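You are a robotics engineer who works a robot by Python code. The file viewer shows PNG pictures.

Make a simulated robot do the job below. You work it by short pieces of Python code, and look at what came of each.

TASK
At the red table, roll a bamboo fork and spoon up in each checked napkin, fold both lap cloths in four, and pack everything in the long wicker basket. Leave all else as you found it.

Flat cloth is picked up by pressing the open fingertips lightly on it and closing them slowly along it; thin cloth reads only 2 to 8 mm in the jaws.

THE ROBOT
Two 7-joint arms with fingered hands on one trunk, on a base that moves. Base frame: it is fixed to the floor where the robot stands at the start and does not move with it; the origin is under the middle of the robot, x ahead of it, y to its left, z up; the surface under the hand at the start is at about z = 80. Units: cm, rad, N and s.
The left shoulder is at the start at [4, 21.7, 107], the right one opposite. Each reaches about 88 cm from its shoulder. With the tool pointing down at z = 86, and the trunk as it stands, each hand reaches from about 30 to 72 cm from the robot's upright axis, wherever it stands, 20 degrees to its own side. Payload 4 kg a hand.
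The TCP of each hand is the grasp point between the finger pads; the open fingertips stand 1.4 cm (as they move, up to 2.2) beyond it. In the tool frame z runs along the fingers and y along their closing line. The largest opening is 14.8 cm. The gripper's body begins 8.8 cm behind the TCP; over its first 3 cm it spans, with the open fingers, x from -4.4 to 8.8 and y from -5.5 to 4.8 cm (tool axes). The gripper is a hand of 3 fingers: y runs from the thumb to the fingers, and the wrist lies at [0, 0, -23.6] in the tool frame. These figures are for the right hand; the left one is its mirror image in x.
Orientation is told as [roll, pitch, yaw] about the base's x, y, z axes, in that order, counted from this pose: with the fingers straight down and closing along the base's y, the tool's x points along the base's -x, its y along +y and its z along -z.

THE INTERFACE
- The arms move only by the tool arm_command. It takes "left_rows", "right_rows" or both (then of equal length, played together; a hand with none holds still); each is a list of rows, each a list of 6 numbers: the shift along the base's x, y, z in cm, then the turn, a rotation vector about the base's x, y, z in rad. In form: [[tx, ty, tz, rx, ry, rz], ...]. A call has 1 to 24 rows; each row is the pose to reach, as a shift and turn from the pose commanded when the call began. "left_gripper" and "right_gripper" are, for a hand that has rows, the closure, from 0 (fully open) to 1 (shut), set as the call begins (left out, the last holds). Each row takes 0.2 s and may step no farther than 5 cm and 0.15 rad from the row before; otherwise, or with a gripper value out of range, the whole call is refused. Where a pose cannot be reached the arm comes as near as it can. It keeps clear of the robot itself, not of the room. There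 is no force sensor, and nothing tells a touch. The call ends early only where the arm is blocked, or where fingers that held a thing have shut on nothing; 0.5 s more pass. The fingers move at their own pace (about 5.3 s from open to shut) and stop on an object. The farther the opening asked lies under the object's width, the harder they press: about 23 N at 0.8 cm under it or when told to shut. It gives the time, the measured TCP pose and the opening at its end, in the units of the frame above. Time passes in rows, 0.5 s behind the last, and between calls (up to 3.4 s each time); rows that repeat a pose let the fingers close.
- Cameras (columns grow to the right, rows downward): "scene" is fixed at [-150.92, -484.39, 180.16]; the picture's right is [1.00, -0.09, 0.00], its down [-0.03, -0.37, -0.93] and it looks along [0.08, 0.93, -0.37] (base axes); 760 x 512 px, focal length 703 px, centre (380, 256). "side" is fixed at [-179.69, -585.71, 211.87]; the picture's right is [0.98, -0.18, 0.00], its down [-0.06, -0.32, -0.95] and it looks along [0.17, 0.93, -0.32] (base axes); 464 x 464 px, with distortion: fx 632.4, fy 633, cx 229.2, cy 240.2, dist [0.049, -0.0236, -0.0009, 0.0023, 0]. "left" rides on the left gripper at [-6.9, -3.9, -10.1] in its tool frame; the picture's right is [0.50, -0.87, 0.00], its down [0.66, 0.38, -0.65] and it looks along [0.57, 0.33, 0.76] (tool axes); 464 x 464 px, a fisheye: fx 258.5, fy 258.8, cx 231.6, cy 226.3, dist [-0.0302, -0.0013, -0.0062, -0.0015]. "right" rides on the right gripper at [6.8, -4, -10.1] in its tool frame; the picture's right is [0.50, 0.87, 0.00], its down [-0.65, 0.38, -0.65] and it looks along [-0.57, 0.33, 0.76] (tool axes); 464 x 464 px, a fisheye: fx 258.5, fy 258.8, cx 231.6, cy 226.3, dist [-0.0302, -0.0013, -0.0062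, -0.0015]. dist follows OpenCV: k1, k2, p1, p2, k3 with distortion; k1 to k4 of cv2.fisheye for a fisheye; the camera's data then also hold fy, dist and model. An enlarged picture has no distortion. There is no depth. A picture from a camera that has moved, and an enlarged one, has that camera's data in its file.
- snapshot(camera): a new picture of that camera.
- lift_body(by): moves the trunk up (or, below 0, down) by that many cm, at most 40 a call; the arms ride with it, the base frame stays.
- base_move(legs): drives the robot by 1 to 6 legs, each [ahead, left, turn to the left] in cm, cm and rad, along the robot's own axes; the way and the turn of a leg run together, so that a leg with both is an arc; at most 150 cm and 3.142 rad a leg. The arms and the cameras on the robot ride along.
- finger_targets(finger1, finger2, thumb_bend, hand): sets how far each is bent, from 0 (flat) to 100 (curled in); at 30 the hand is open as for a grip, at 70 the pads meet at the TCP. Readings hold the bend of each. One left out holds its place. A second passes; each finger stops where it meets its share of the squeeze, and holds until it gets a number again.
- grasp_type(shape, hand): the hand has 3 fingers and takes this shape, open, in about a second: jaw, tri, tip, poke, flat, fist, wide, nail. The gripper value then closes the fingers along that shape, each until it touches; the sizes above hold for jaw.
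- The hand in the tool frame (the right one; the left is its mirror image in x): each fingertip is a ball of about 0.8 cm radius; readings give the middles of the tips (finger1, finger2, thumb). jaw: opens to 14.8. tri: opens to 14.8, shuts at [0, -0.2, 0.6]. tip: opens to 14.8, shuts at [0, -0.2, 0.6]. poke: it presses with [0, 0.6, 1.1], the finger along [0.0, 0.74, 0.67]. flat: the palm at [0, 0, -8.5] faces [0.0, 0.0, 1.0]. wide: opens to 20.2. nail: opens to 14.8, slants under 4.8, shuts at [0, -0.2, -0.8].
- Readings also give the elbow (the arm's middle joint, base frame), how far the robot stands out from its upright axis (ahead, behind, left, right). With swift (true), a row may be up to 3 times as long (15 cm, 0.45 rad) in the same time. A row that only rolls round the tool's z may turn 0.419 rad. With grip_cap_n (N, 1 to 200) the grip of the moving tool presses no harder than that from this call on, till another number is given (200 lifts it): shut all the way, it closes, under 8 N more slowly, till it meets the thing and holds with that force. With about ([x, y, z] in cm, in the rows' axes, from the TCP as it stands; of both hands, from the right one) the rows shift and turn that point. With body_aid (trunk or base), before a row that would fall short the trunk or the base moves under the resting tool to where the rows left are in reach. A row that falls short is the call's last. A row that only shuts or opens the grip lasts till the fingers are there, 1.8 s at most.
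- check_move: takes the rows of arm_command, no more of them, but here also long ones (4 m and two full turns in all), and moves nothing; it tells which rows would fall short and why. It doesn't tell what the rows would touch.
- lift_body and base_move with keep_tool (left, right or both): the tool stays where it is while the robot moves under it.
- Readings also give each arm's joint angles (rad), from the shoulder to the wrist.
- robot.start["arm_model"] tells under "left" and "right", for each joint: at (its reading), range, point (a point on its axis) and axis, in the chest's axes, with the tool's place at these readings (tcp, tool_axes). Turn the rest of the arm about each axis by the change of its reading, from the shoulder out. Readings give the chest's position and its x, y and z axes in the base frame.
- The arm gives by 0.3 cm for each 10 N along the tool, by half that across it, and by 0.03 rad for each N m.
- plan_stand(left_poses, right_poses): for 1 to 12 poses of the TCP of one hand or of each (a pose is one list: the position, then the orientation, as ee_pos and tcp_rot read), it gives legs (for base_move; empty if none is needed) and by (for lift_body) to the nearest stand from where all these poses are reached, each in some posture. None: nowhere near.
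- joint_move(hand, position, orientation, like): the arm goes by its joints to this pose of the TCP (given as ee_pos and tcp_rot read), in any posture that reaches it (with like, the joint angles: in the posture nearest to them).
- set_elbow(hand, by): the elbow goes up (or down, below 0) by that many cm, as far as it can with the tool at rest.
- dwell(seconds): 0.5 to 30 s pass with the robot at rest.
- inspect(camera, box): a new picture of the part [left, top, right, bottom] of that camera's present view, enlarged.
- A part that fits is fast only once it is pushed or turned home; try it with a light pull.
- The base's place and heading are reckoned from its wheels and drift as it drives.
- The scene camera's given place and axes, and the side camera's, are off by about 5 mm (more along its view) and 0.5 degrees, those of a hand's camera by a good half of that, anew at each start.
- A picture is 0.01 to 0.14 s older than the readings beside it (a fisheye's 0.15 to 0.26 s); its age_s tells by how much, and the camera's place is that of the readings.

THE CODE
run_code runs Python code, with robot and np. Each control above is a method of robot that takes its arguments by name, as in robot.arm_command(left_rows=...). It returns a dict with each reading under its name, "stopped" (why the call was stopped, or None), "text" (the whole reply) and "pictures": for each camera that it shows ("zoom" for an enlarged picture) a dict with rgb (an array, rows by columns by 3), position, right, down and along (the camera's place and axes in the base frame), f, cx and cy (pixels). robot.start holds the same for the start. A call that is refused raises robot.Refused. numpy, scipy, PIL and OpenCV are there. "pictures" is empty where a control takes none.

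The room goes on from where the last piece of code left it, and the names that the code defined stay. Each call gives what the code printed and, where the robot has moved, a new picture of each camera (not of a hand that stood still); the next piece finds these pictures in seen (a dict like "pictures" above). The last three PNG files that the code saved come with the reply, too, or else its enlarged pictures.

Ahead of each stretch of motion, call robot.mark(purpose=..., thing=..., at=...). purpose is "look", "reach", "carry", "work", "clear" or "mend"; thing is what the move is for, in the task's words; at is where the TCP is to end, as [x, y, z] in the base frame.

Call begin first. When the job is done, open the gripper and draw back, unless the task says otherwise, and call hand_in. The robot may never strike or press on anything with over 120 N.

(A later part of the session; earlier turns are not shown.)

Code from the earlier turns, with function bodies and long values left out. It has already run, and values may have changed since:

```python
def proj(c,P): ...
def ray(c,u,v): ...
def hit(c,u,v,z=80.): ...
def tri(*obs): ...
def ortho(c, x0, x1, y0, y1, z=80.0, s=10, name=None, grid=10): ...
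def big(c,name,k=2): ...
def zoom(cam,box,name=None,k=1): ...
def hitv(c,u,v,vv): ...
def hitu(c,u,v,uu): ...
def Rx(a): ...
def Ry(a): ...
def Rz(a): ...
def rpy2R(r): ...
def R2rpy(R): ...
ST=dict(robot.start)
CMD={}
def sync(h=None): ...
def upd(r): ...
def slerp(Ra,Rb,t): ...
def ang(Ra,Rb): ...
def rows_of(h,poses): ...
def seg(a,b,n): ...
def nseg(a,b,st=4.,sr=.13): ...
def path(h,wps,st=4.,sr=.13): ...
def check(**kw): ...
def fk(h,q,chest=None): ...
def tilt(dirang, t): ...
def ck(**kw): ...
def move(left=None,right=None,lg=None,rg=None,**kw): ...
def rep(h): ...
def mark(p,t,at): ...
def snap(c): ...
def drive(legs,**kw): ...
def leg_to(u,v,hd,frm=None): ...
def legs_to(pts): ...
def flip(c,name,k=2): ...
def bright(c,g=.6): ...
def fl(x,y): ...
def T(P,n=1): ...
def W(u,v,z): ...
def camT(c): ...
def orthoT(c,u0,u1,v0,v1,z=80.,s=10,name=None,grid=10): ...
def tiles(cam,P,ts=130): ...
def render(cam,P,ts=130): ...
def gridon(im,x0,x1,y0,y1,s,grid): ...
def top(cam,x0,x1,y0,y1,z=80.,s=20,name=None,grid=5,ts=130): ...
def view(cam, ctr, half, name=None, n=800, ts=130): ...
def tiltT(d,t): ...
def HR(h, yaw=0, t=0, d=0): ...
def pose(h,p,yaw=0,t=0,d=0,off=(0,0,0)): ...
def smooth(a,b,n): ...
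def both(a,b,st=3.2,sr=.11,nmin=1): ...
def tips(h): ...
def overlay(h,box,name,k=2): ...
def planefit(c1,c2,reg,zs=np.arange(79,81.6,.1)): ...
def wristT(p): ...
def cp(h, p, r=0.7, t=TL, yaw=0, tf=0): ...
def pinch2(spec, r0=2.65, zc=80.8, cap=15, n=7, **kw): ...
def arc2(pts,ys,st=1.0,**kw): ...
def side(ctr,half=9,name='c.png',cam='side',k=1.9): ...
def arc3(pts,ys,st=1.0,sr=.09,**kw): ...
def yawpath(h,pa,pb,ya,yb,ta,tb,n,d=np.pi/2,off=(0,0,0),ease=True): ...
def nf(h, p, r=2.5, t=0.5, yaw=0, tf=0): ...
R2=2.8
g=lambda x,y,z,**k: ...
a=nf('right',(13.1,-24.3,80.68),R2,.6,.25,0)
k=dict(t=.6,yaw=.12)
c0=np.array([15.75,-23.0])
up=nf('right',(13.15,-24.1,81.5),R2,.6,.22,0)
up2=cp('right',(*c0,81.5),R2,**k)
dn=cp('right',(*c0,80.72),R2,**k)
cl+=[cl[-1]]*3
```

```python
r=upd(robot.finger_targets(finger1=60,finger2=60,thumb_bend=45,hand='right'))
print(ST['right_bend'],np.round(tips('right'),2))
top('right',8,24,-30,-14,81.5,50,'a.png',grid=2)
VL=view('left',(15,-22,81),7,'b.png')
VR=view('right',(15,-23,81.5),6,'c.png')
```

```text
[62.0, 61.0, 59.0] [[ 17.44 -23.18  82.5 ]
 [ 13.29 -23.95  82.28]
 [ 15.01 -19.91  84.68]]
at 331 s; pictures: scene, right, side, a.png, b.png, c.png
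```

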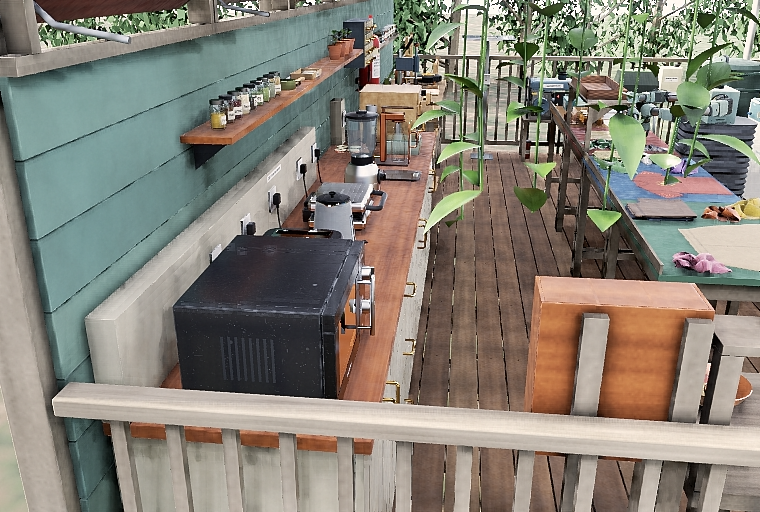

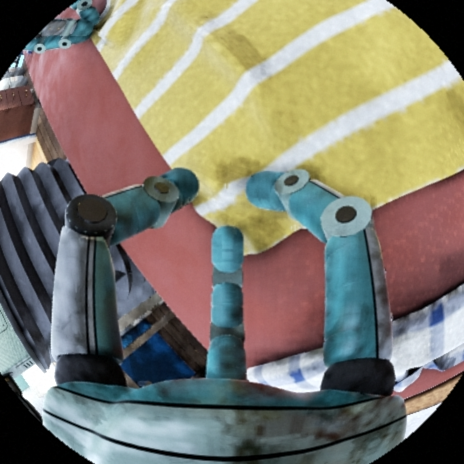

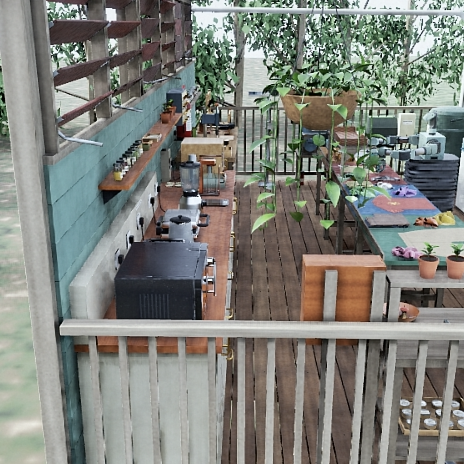

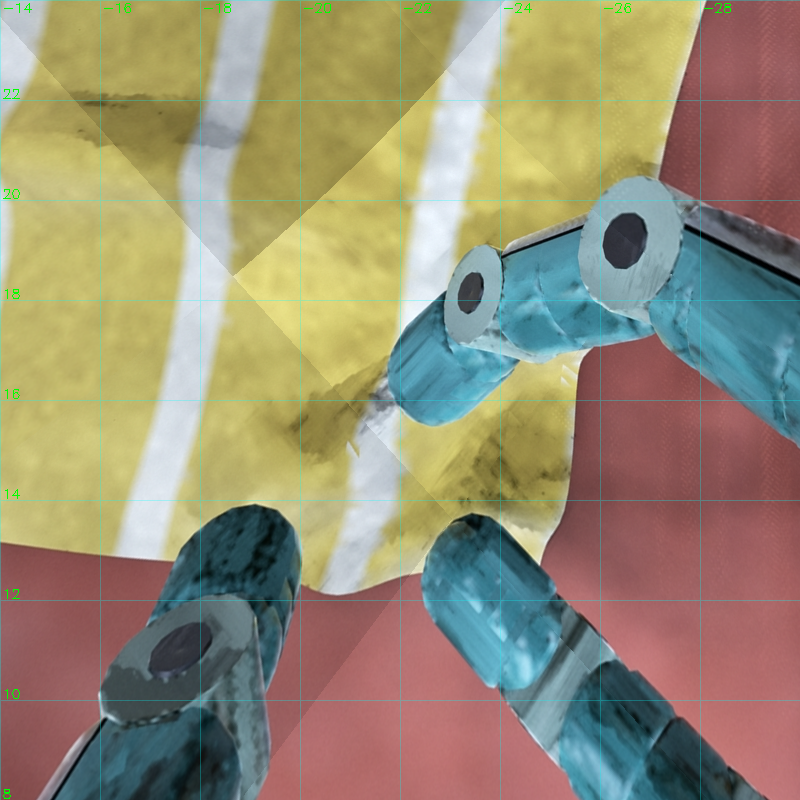

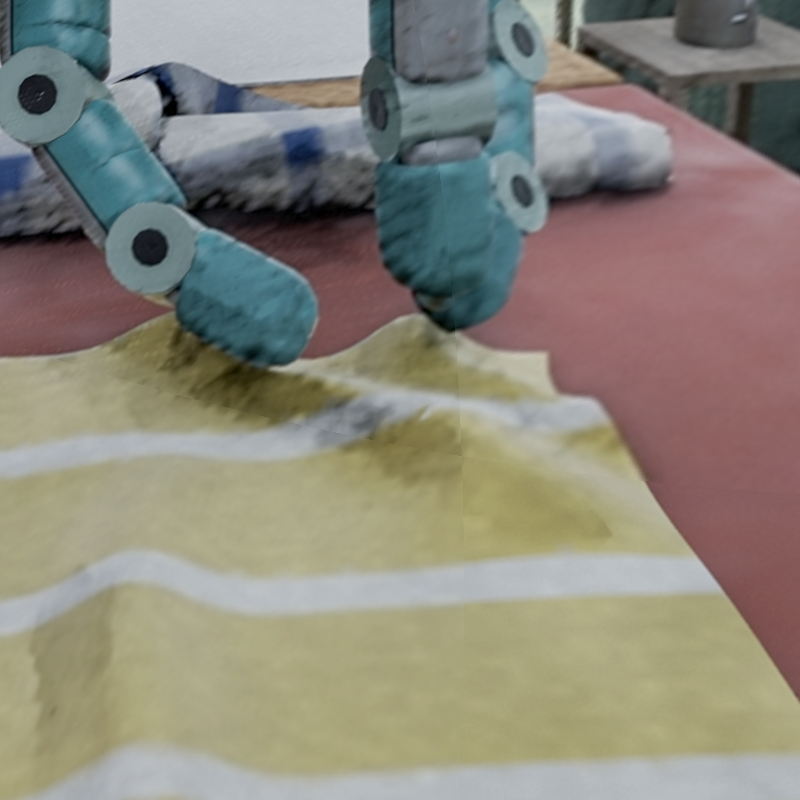

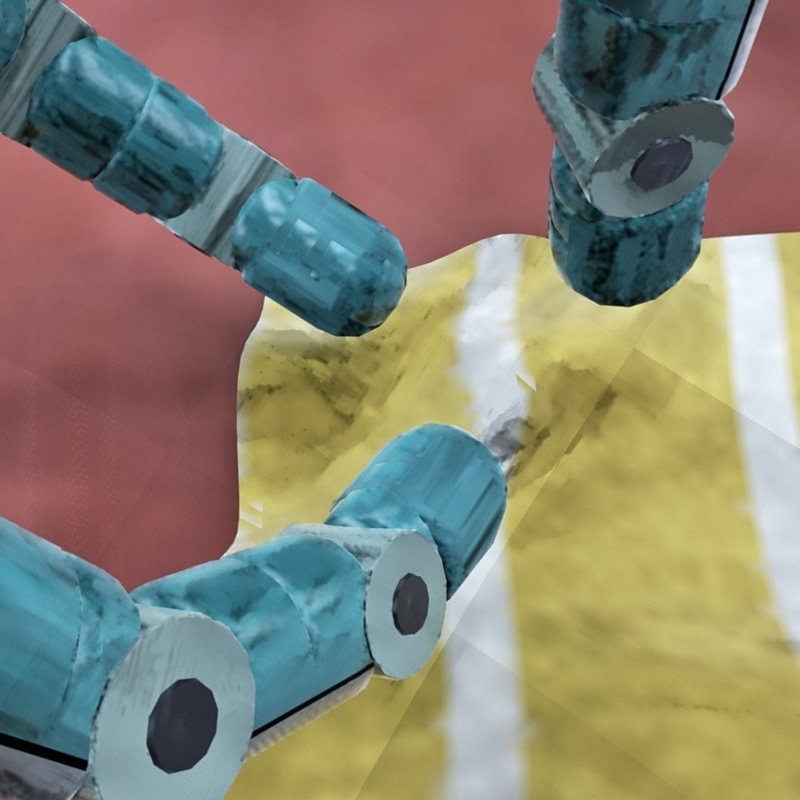

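```python
for uv in [(547,352),(555,392),(490,350),(320,358),(50,353),(800,705)]:
    print(uv,np.round(T(hit(VL,*uv,80.2)),2))
r=robot.snapshot(camera='right');print({k:v for k,v in r.items() if 'bend' in k})
```

```text
(547, 352) [ 11.  -24.8  80.2]
(555, 392) [ 11.6 -23.   80.2]
(490, 350) [ 12.1 -25.3  80.2]
(320, 358) [ 15.4 -25.9  80.2]
(50, 353) [ 20.4 -27.8  80.2]
(800, 705) [ 12.3 -12.9  80.2]
{}
at 331 s; pictures: none, as the robot has not moved
```

```python
def tp(h,p,yaw=0,t=0,tf=0):
    # three-tip pinch: p = the middle between the three tips
    R=cp(h,(0,0,0),0,t=t,yaw=yaw,tf=tf)[1];return (W(*p)-R@np.array([0,0,.6]),R)
C=(14.6,-22.3)
a=tp('right',(*C,82.8),yaw=.12)
pr=seg(CMD['right'],a,5)
pr+=seg(a,tp('right',(*C,81.4),yaw=.12),1)+seg(tp('right',(*C,81.4),yaw=.12),tp('right',(*C,80.7),yaw=.12),2)
move(right=pr,rg=.68)
print(np.round(tips('right'),2),ST['right_bend'])
top('right',8,24,-30,-14,80.5,50,'c.png',grid=2)
move(right=[CMD['right']]*11,rg=1,grip_cap_n=15)
print(np.round(tips('right'),2),ST['right_bend'])
VR=view('right',(*C,81.5),5,'a.png')
VL=view('left',(15,-22,81),7,'b.png')
```

```text
right tcp [ 14.6 -22.2  81.6] err [ 0.02 -0.06  0.28] 0.004 w 4.62 elbow [  1.  -46.6 106.6] q [1.564, 0.693, -1.618, 1.89, -2.175, 1.848, -1.1]
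[[ 17.43 -23.48  80.99]
 [ 12.11 -24.12  80.96]
 [ 14.17 -19.14  81.  ]] [57.0, 57.0, 58.0]
right tcp [ 14.6 -22.2  81.5] err [-0.03 -0.05  0.24] 0.005 w 0.89 elbow [  1.  -46.6 106.6] q [1.564, 0.693, -1.618, 1.888, -2.176, 1.847, -1.1]
[[ 15.21 -22.14  80.95]
 [ 13.79 -22.44  80.93]
 [ 14.43 -21.13  81.28]] [71.0, 70.0, 66.0]
at 337 s; pictures: scene, right, side, c.png, a.png, b.png
```

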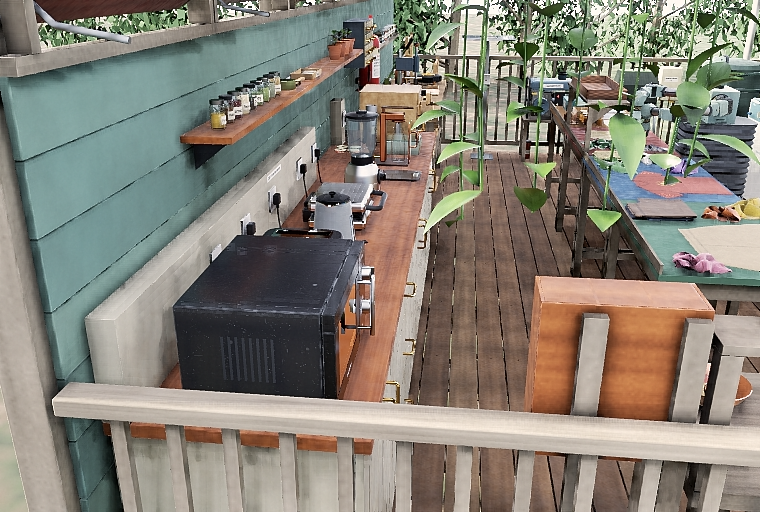

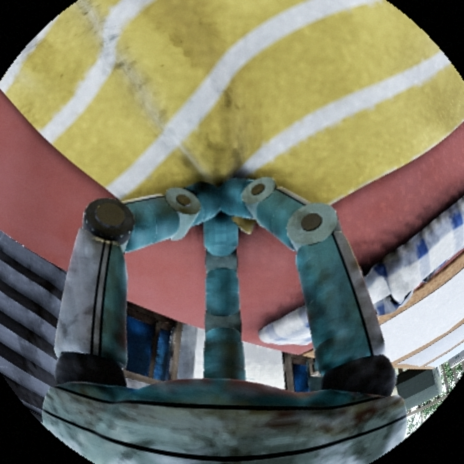

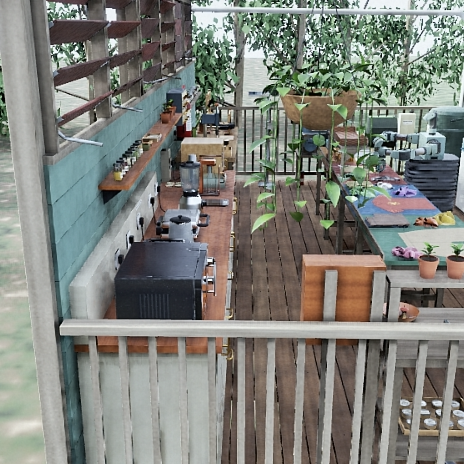

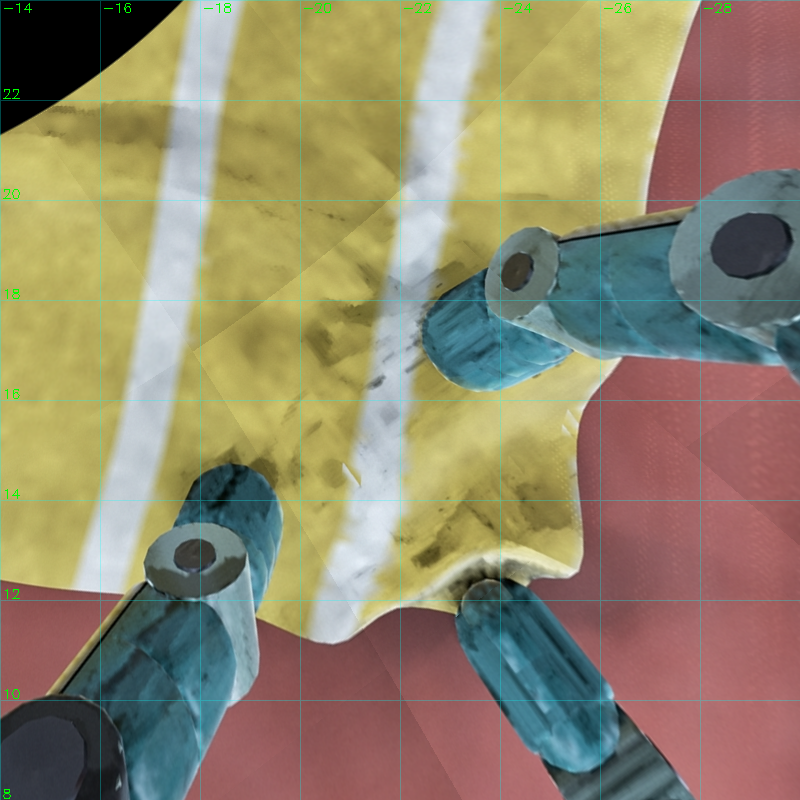

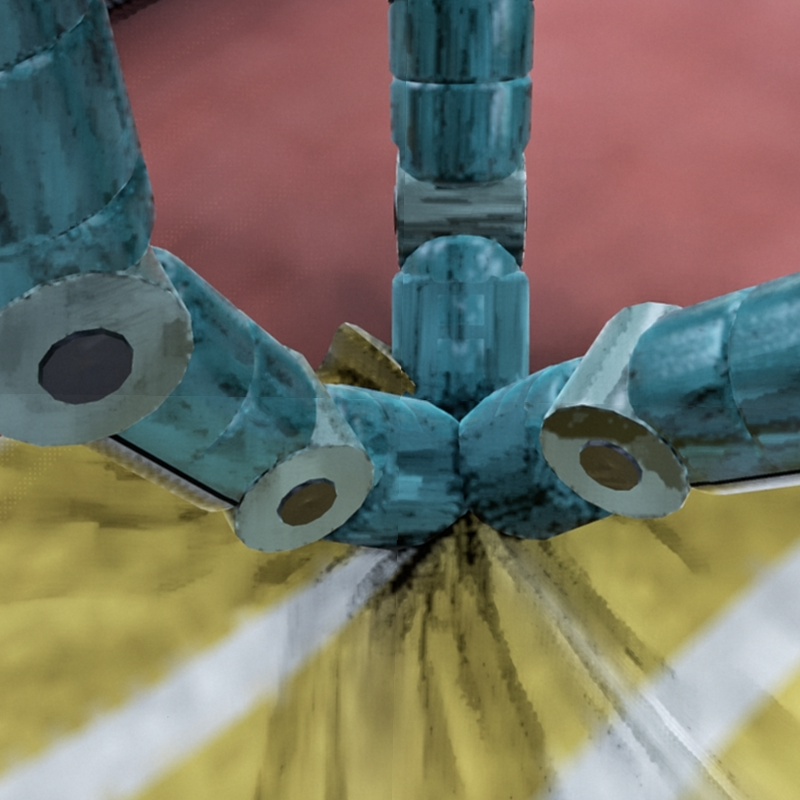

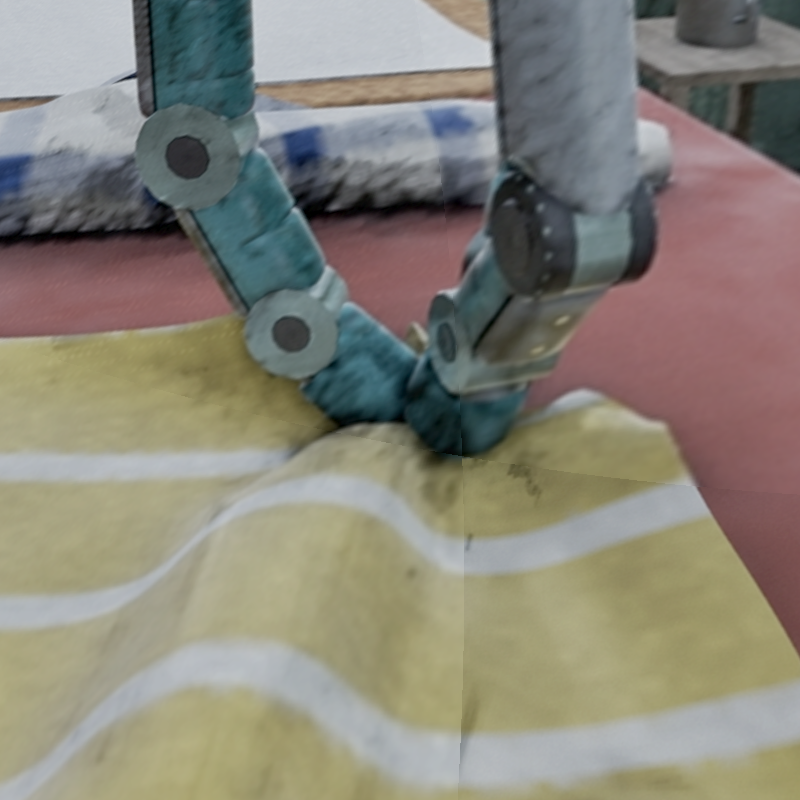

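```python
pr=seg(CMD['right'],tp('right',(13.6,-22.6,85),yaw=.05,t=.25),4)
pl=seg(CMD['left'],cp('left',(14.5,.8,85),t=.55),4)
move(left=pl,right=pr)
print(np.round(tips('right'),2),ST['right_bend'])
VR=view('right',(13.6,-22.6,84.5),7,'a.png')
VL=view('left',(15,-20,83),10,'b.png')
```

```text
left tcp [14.5  1.  85.6] err [-0.01 -0.14 -0.04] 0.003 w 0.0 elbow [  2.8  38.8 105.8] q [1.534, 0.696, -1.555, 1.93, -1.756, 1.236, -0.703]
right tcp [ 13.6 -22.7  85.6] err [-0.01 -0.01  0.03] 0.006 w 0.86 elbow [ -2.8 -50.9 105.8] q [1.513, 0.85, -1.438, 1.92, -1.981, 1.751, -1.122]
[[ 14.17 -22.45  85.21]
 [ 12.77 -22.73  84.99]
 [ 13.49 -21.58  85.64]] [71.0, 70.0, 66.0]
at 338 s; pictures: scene, right, left, side, a.png, b.png
```

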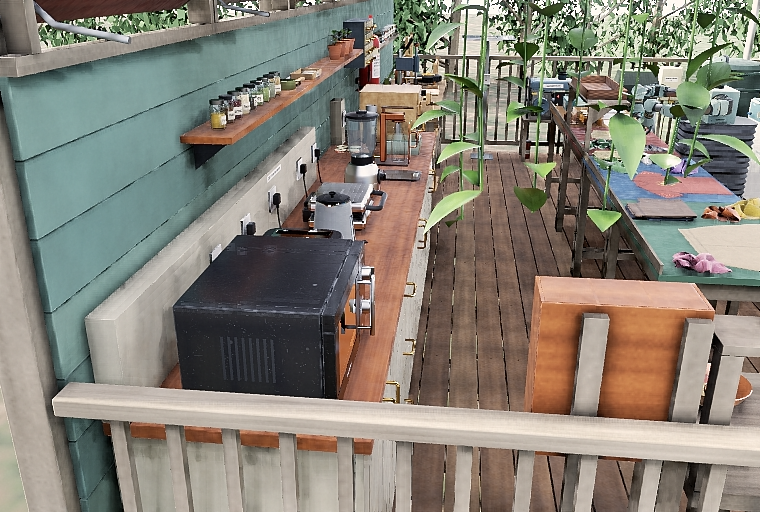

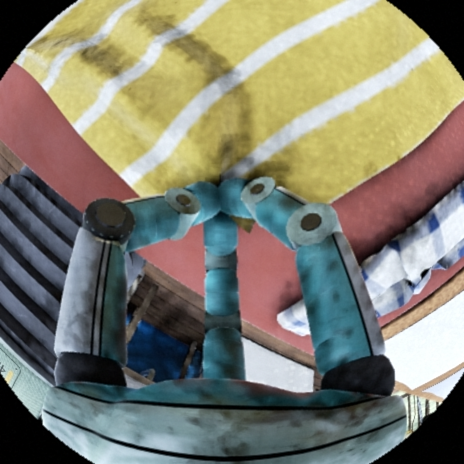

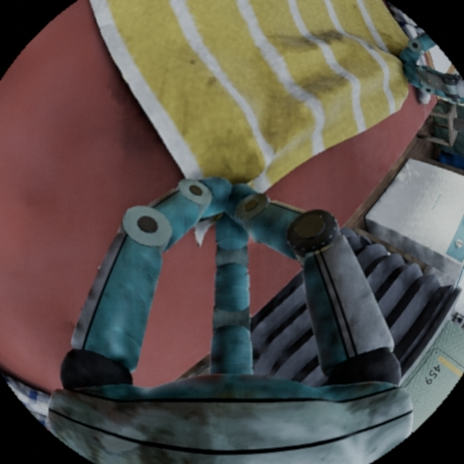

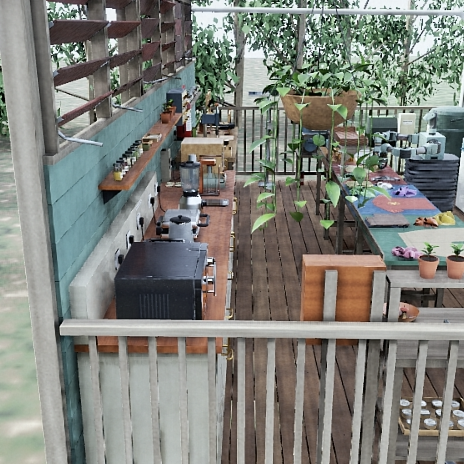

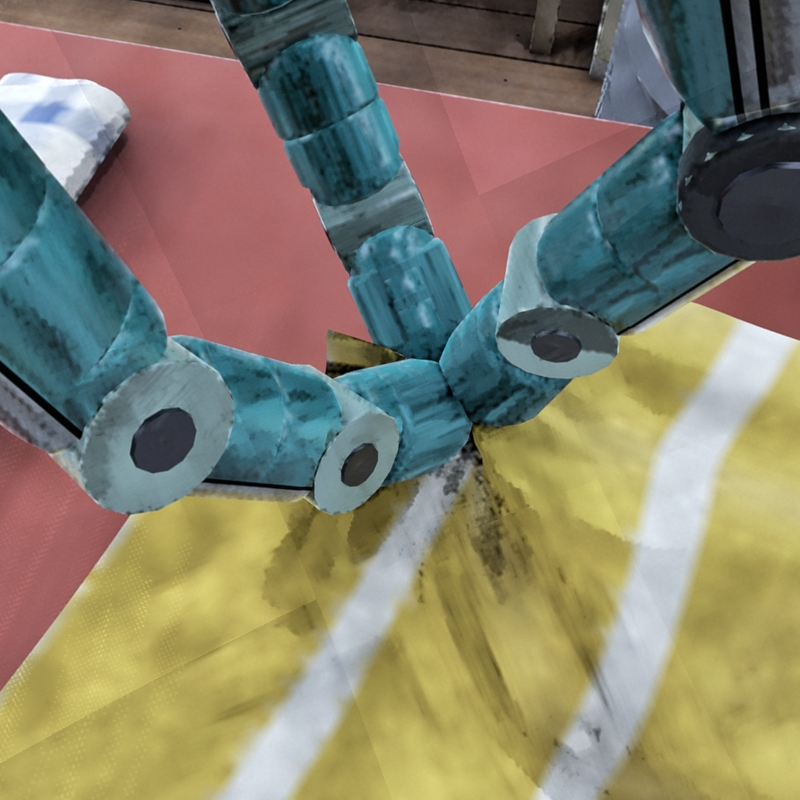

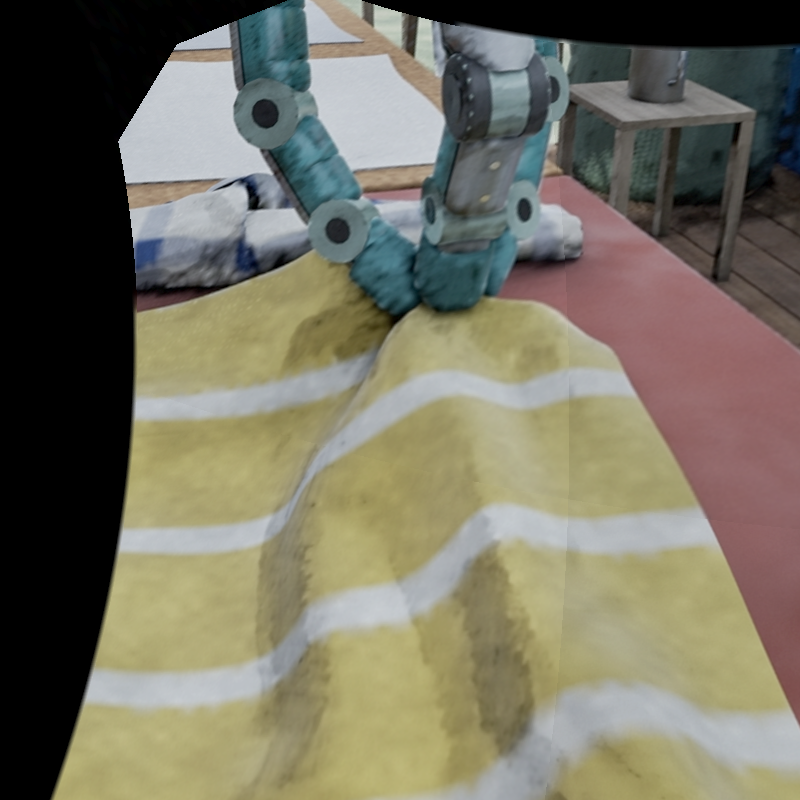

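```python
mark('work','yellow lap cloth',W(9,-12,96))
def two(pts,yl,yr,dxr=1.0,st=1.6,tl=.55,tr=.5):
    pl=[];pr=[];a=CMD['left'];b=CMD['right']
    for q in pts:
        x,z=q[:2]
        A=cp('left',(x,yl,z),t=tl);B=tp('right',(x+dxr,yr,z),t=tr)
        n=max(nseg(a,A,q[2] if len(q)>2 else st,.1),nseg(b,B,q[2] if len(q)>2 else st,.1))
        pl+=seg(a,A,n);pr+=seg(b,B,n);a,b=A,B
    return dict(left=pl,right=pr)
P=two([(11,89),(8.5,96)],0.2,-23.5)
print(len(P['left']),ck(**P))
move(**P)
top('right',6,40,-34,6,80.3,24,'a.png',grid=2)
top('left',6,40,-34,6,80.3,24,'b.png',grid=2)
side((20,-12,88),16,'c.png')
```

```text
9 ['every row is in reach']
left tcp [ 8.5  0.3 96.7] err [-0.03 -0.12 -0.01] 0.003 w 0.0 elbow [  1.9  39.5 112. ] q [1.731, 0.719, -1.428, 2.114, -1.66, 1.386, -0.527]
right tcp [  9.5 -23.8  96.6] err [ 0.02 -0.04  0.05] 0.003 w 0.86 elbow [ -7.8 -55.1 108. ] q [1.573, 1.021, -1.213, 1.998, -1.696, 1.777, -1.112]
at 341 s; pictures: scene, right, left, side, a.png, b.png, c.png
```

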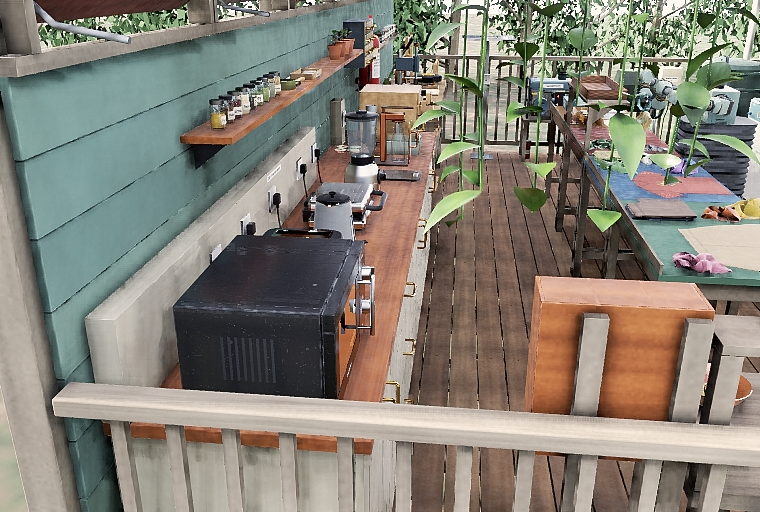

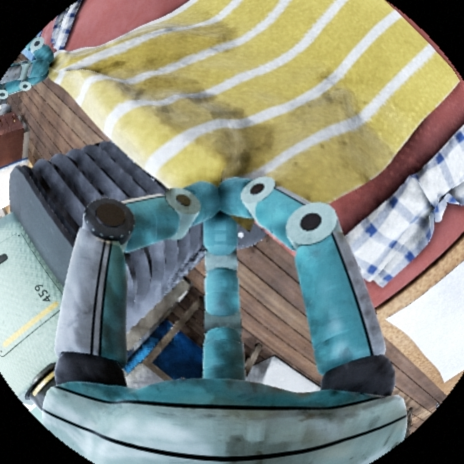

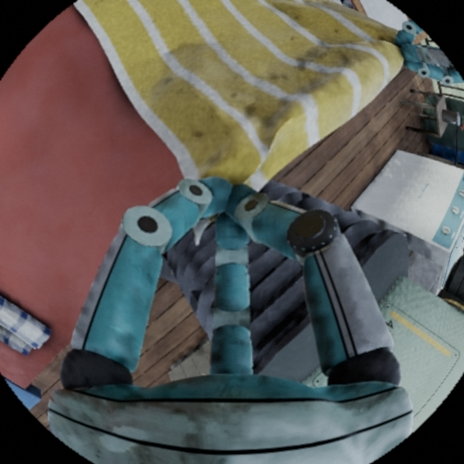

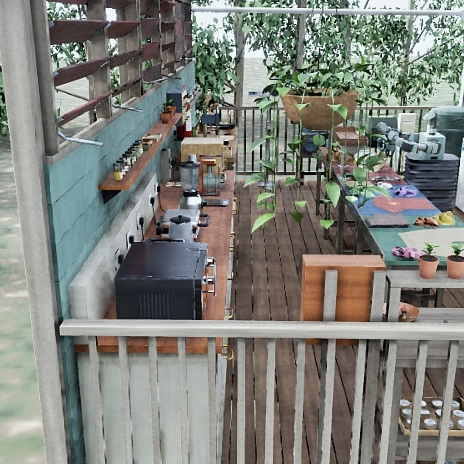

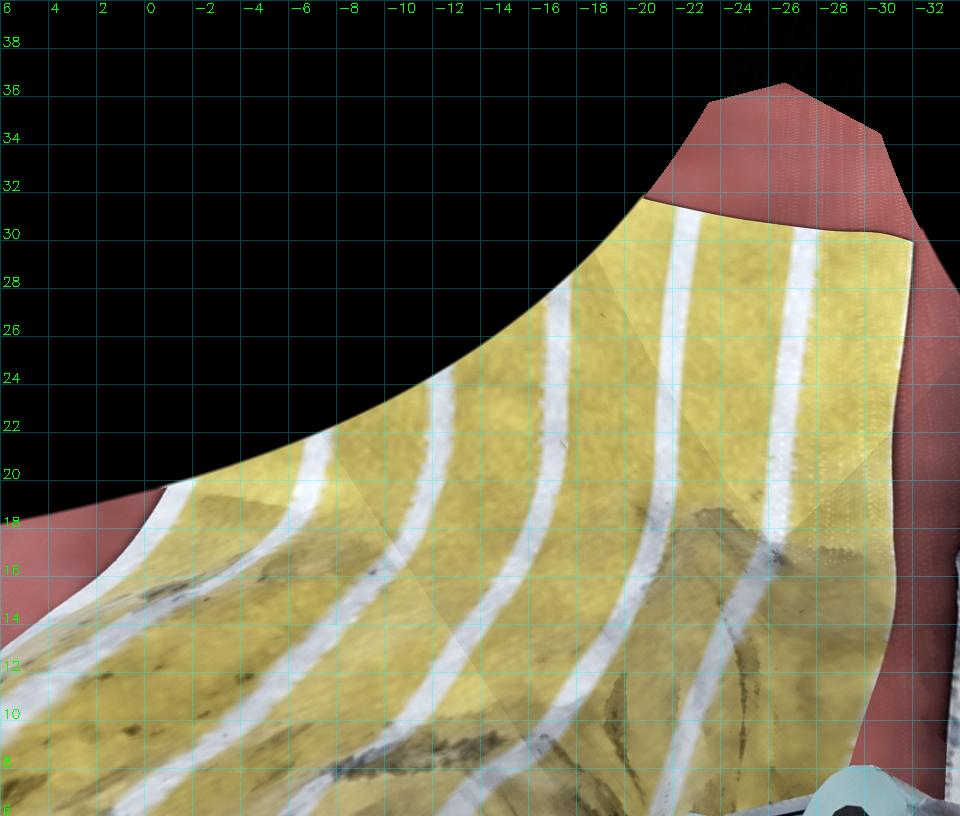

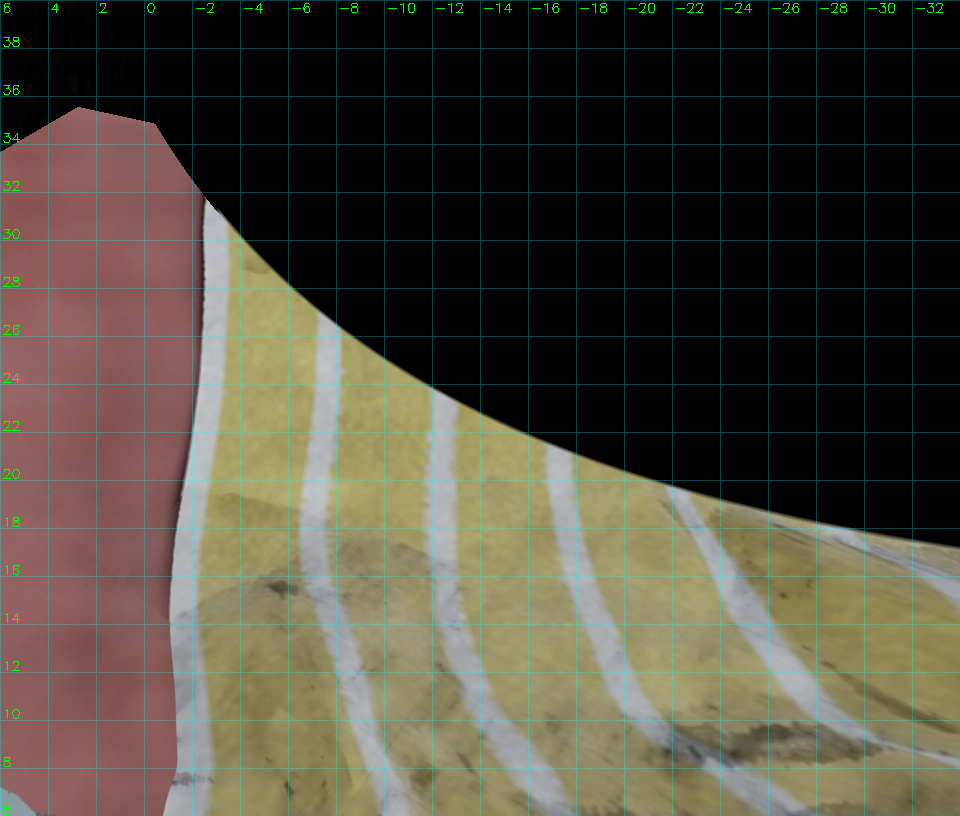

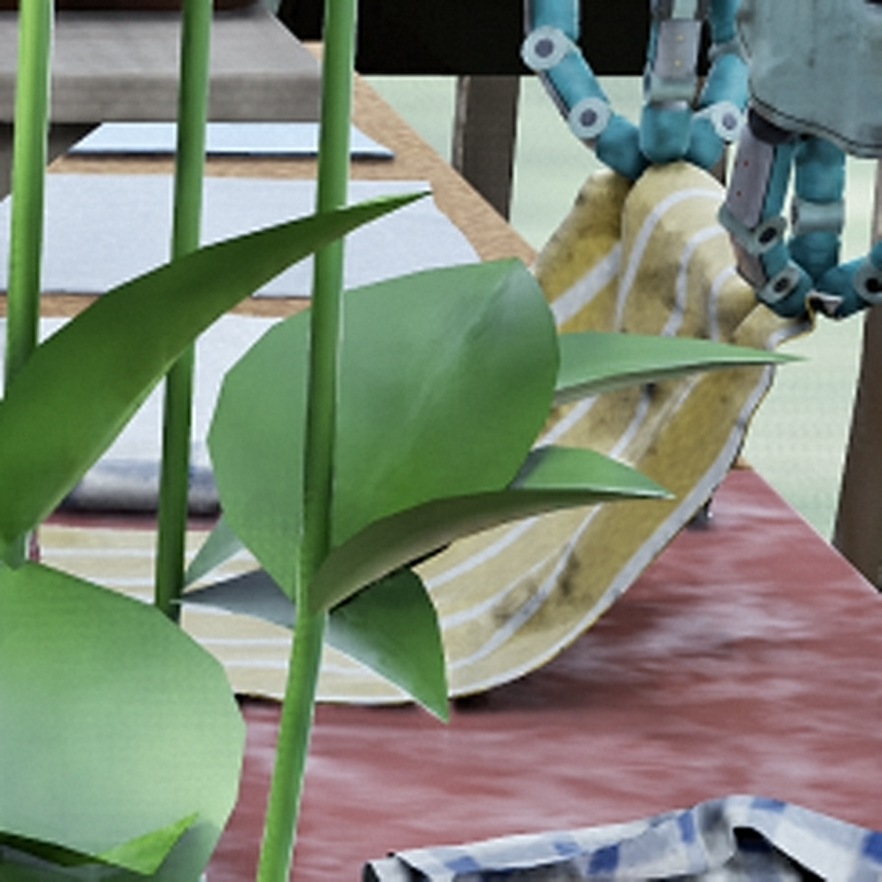

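```python
pl=seg(CMD['left'],cp('left',(6.6,1.2,98.8),t=.55),4)
pr=seg(CMD['right'],tp('right',(9.5,-22.3,96),t=.5),4)
print(np.linalg.norm(pl[-1][0]-pr[-1][0]),np.linalg.norm(CMD['left'][0]-CMD['right'][0]))
move(left=pl,right=pr)
top('right',6,40,-34,6,80.3,24,'a.png',grid=2)
top('left',6,40,-34,6,80.3,24,'b.png',grid=2)
```

```text
24.161865712362633 24.024292630137797
left tcp [ 6.6  1.3 99.5] err [ 0.02 -0.1  -0.  ] 0.003 w 0.0 elbow [  0.9  40.4 113.6] q [1.784, 0.749, -1.382, 2.157, -1.609, 1.431, -0.508]
right tcp [  9.5 -22.6  96.6] err [-0.01 -0.01  0.05] 0.003 w 0.86 elbow [ -6.9 -54.5 108. ] q [1.571, 0.993, -1.21, 2.007, -1.702, 1.766, -1.073]
at 343 s; pictures: scene, right, left, side, a.png, b.png
```

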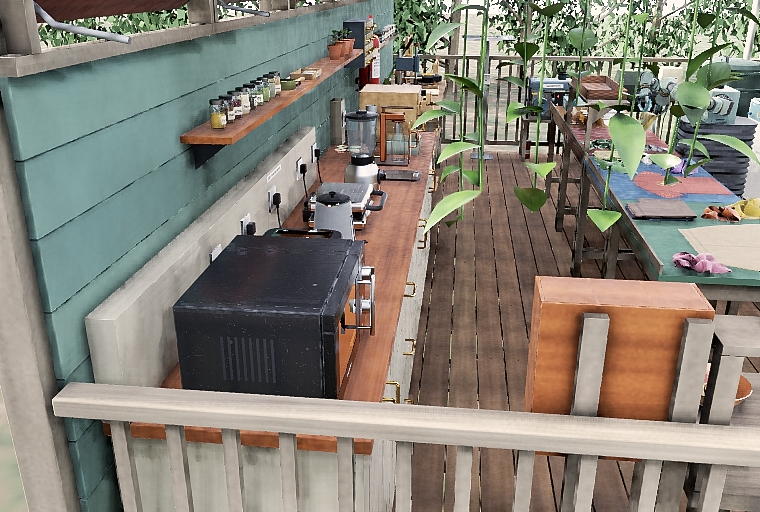

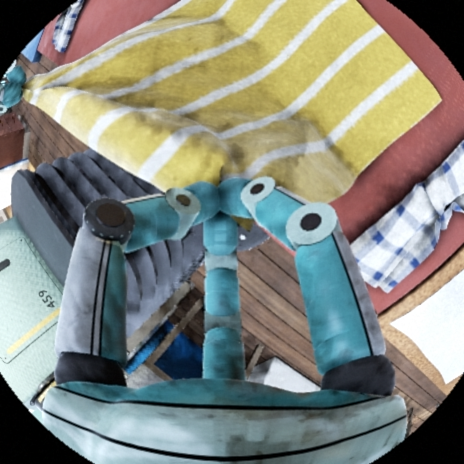

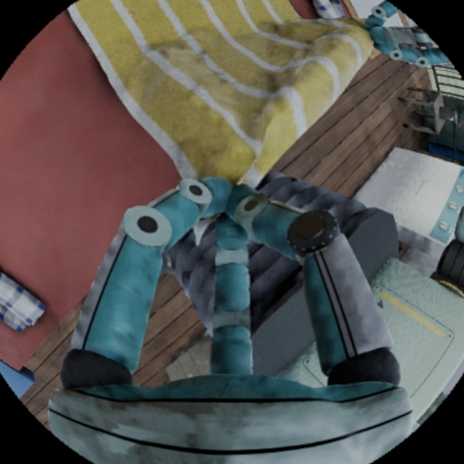

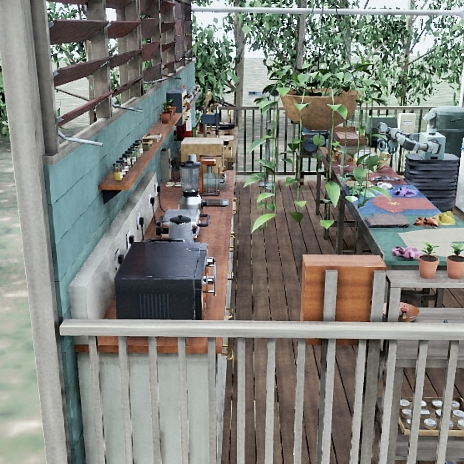

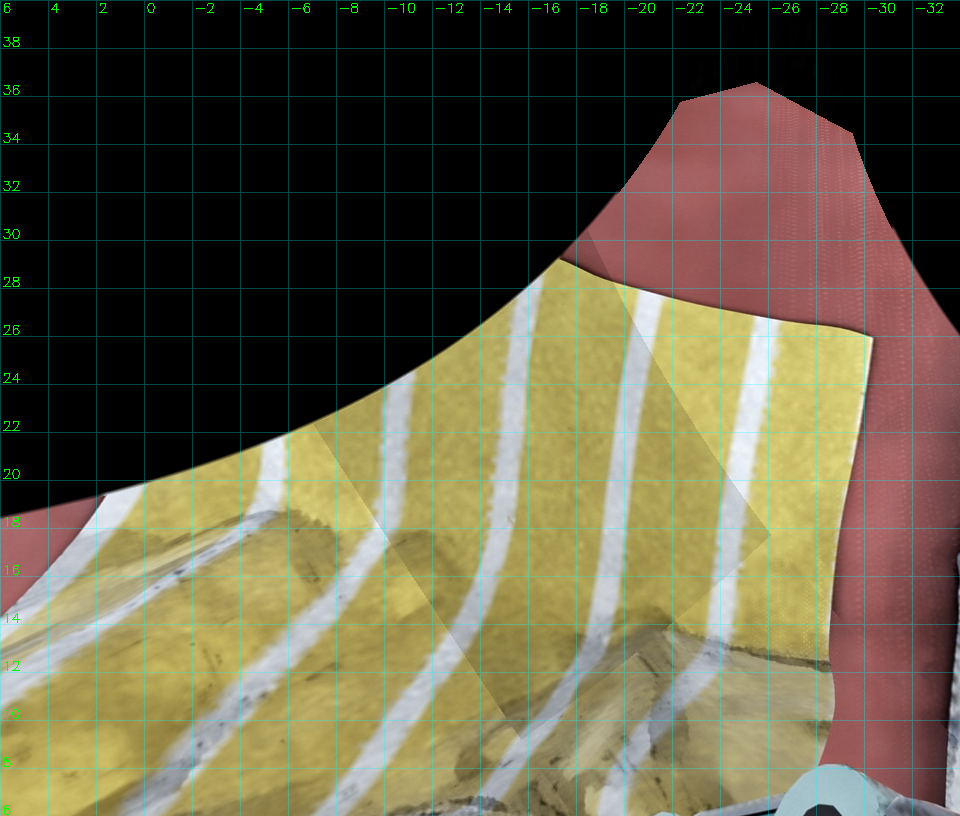

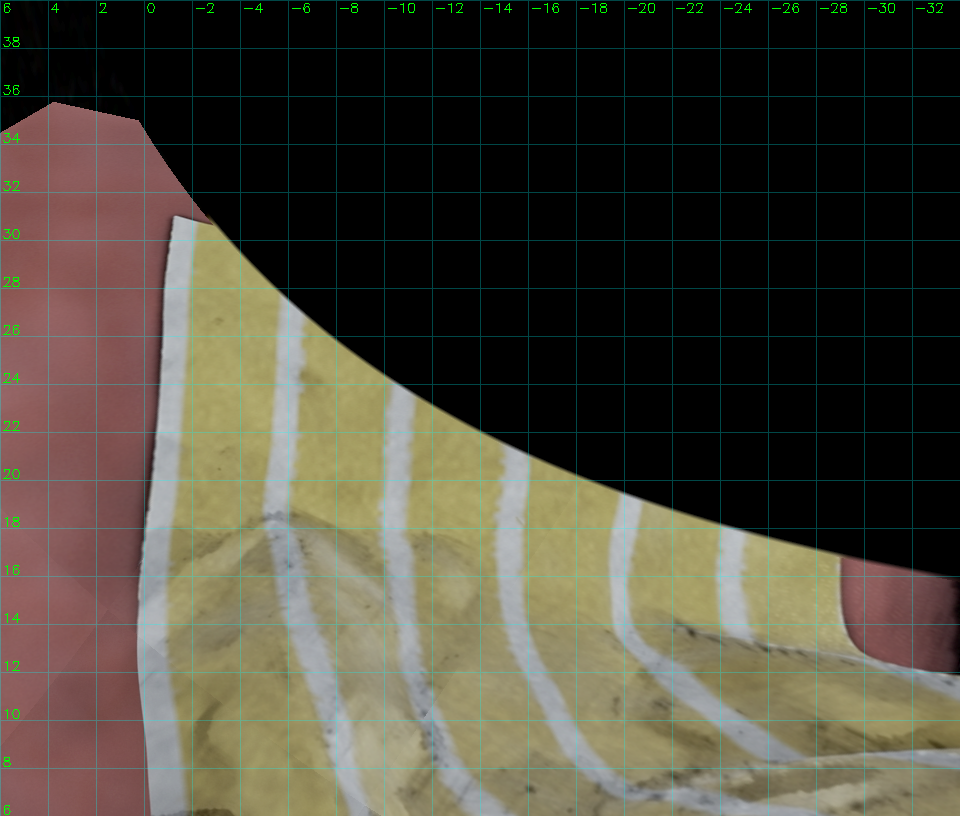

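```python
mark('work','yellow lap cloth',W(26,-14,82.5))
def duo(L,R,st=1.6):
    pl=[];pr=[];a=CMD['left'];b=CMD['right']
    for A,B in zip(L,R):
        n=max(nseg(a,A,st,.1),nseg(b,B,st,.1))
        pl+=seg(a,A,n);pr+=seg(b,B,n);a,b=A,B
    return dict(left=pl,right=pr)
L=[cp('left',p,t=t) for p,t in (((12,.2,95),.58),((19,-.9,93),.65),((24,-1.8,89.2),.72))]
R=[tp('right',p,t=.4,yaw=y) for p,y in (((10.3,-23.6,93.3),-.05),((14.5,-24.6,91.7),-.1),((19,-25.4,88.3),-.15))]
P=duo(L,R,2.0)
print(len(P['left']),ck(**P),[round(float(np.linalg.norm(a[0]-b[0])),1) for a,b in zip(P['left'],P['right'])])
move(**P)
top('right',4,38,-34,6,80.3,24,'a.png',grid=2)
top('left',4,38,-34,6,80.3,24,'b.png',grid=2)
side((20,-12,86),16,'c.png')
```

```text
12 ['every row is in reach'] [24.1, 24.1, 24.1, 24.2, 24.2, 24.3, 24.4, 24.5, 24.5, 24.5, 24.5, 24.5]
left tcp [24.  -1.6 89.8] err [ 0.02 -0.11 -0.08] 0.006 w 0.0 elbow [  5.2  34.7 105.2] q [1.506, 0.567, -1.438, 1.496, -1.536, 1.286, -1.082]
right tcp [ 19.  -25.6  88.8] err [-0.02 -0.05 -0.01] 0.003 w 0.86 elbow [ -4.  -52.  105.8] q [1.497, 0.89, -1.339, 1.717, -1.883, 1.707, -1.143]
at 346 s; pictures: scene, right, left, side, a.png, b.png, c.png
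```

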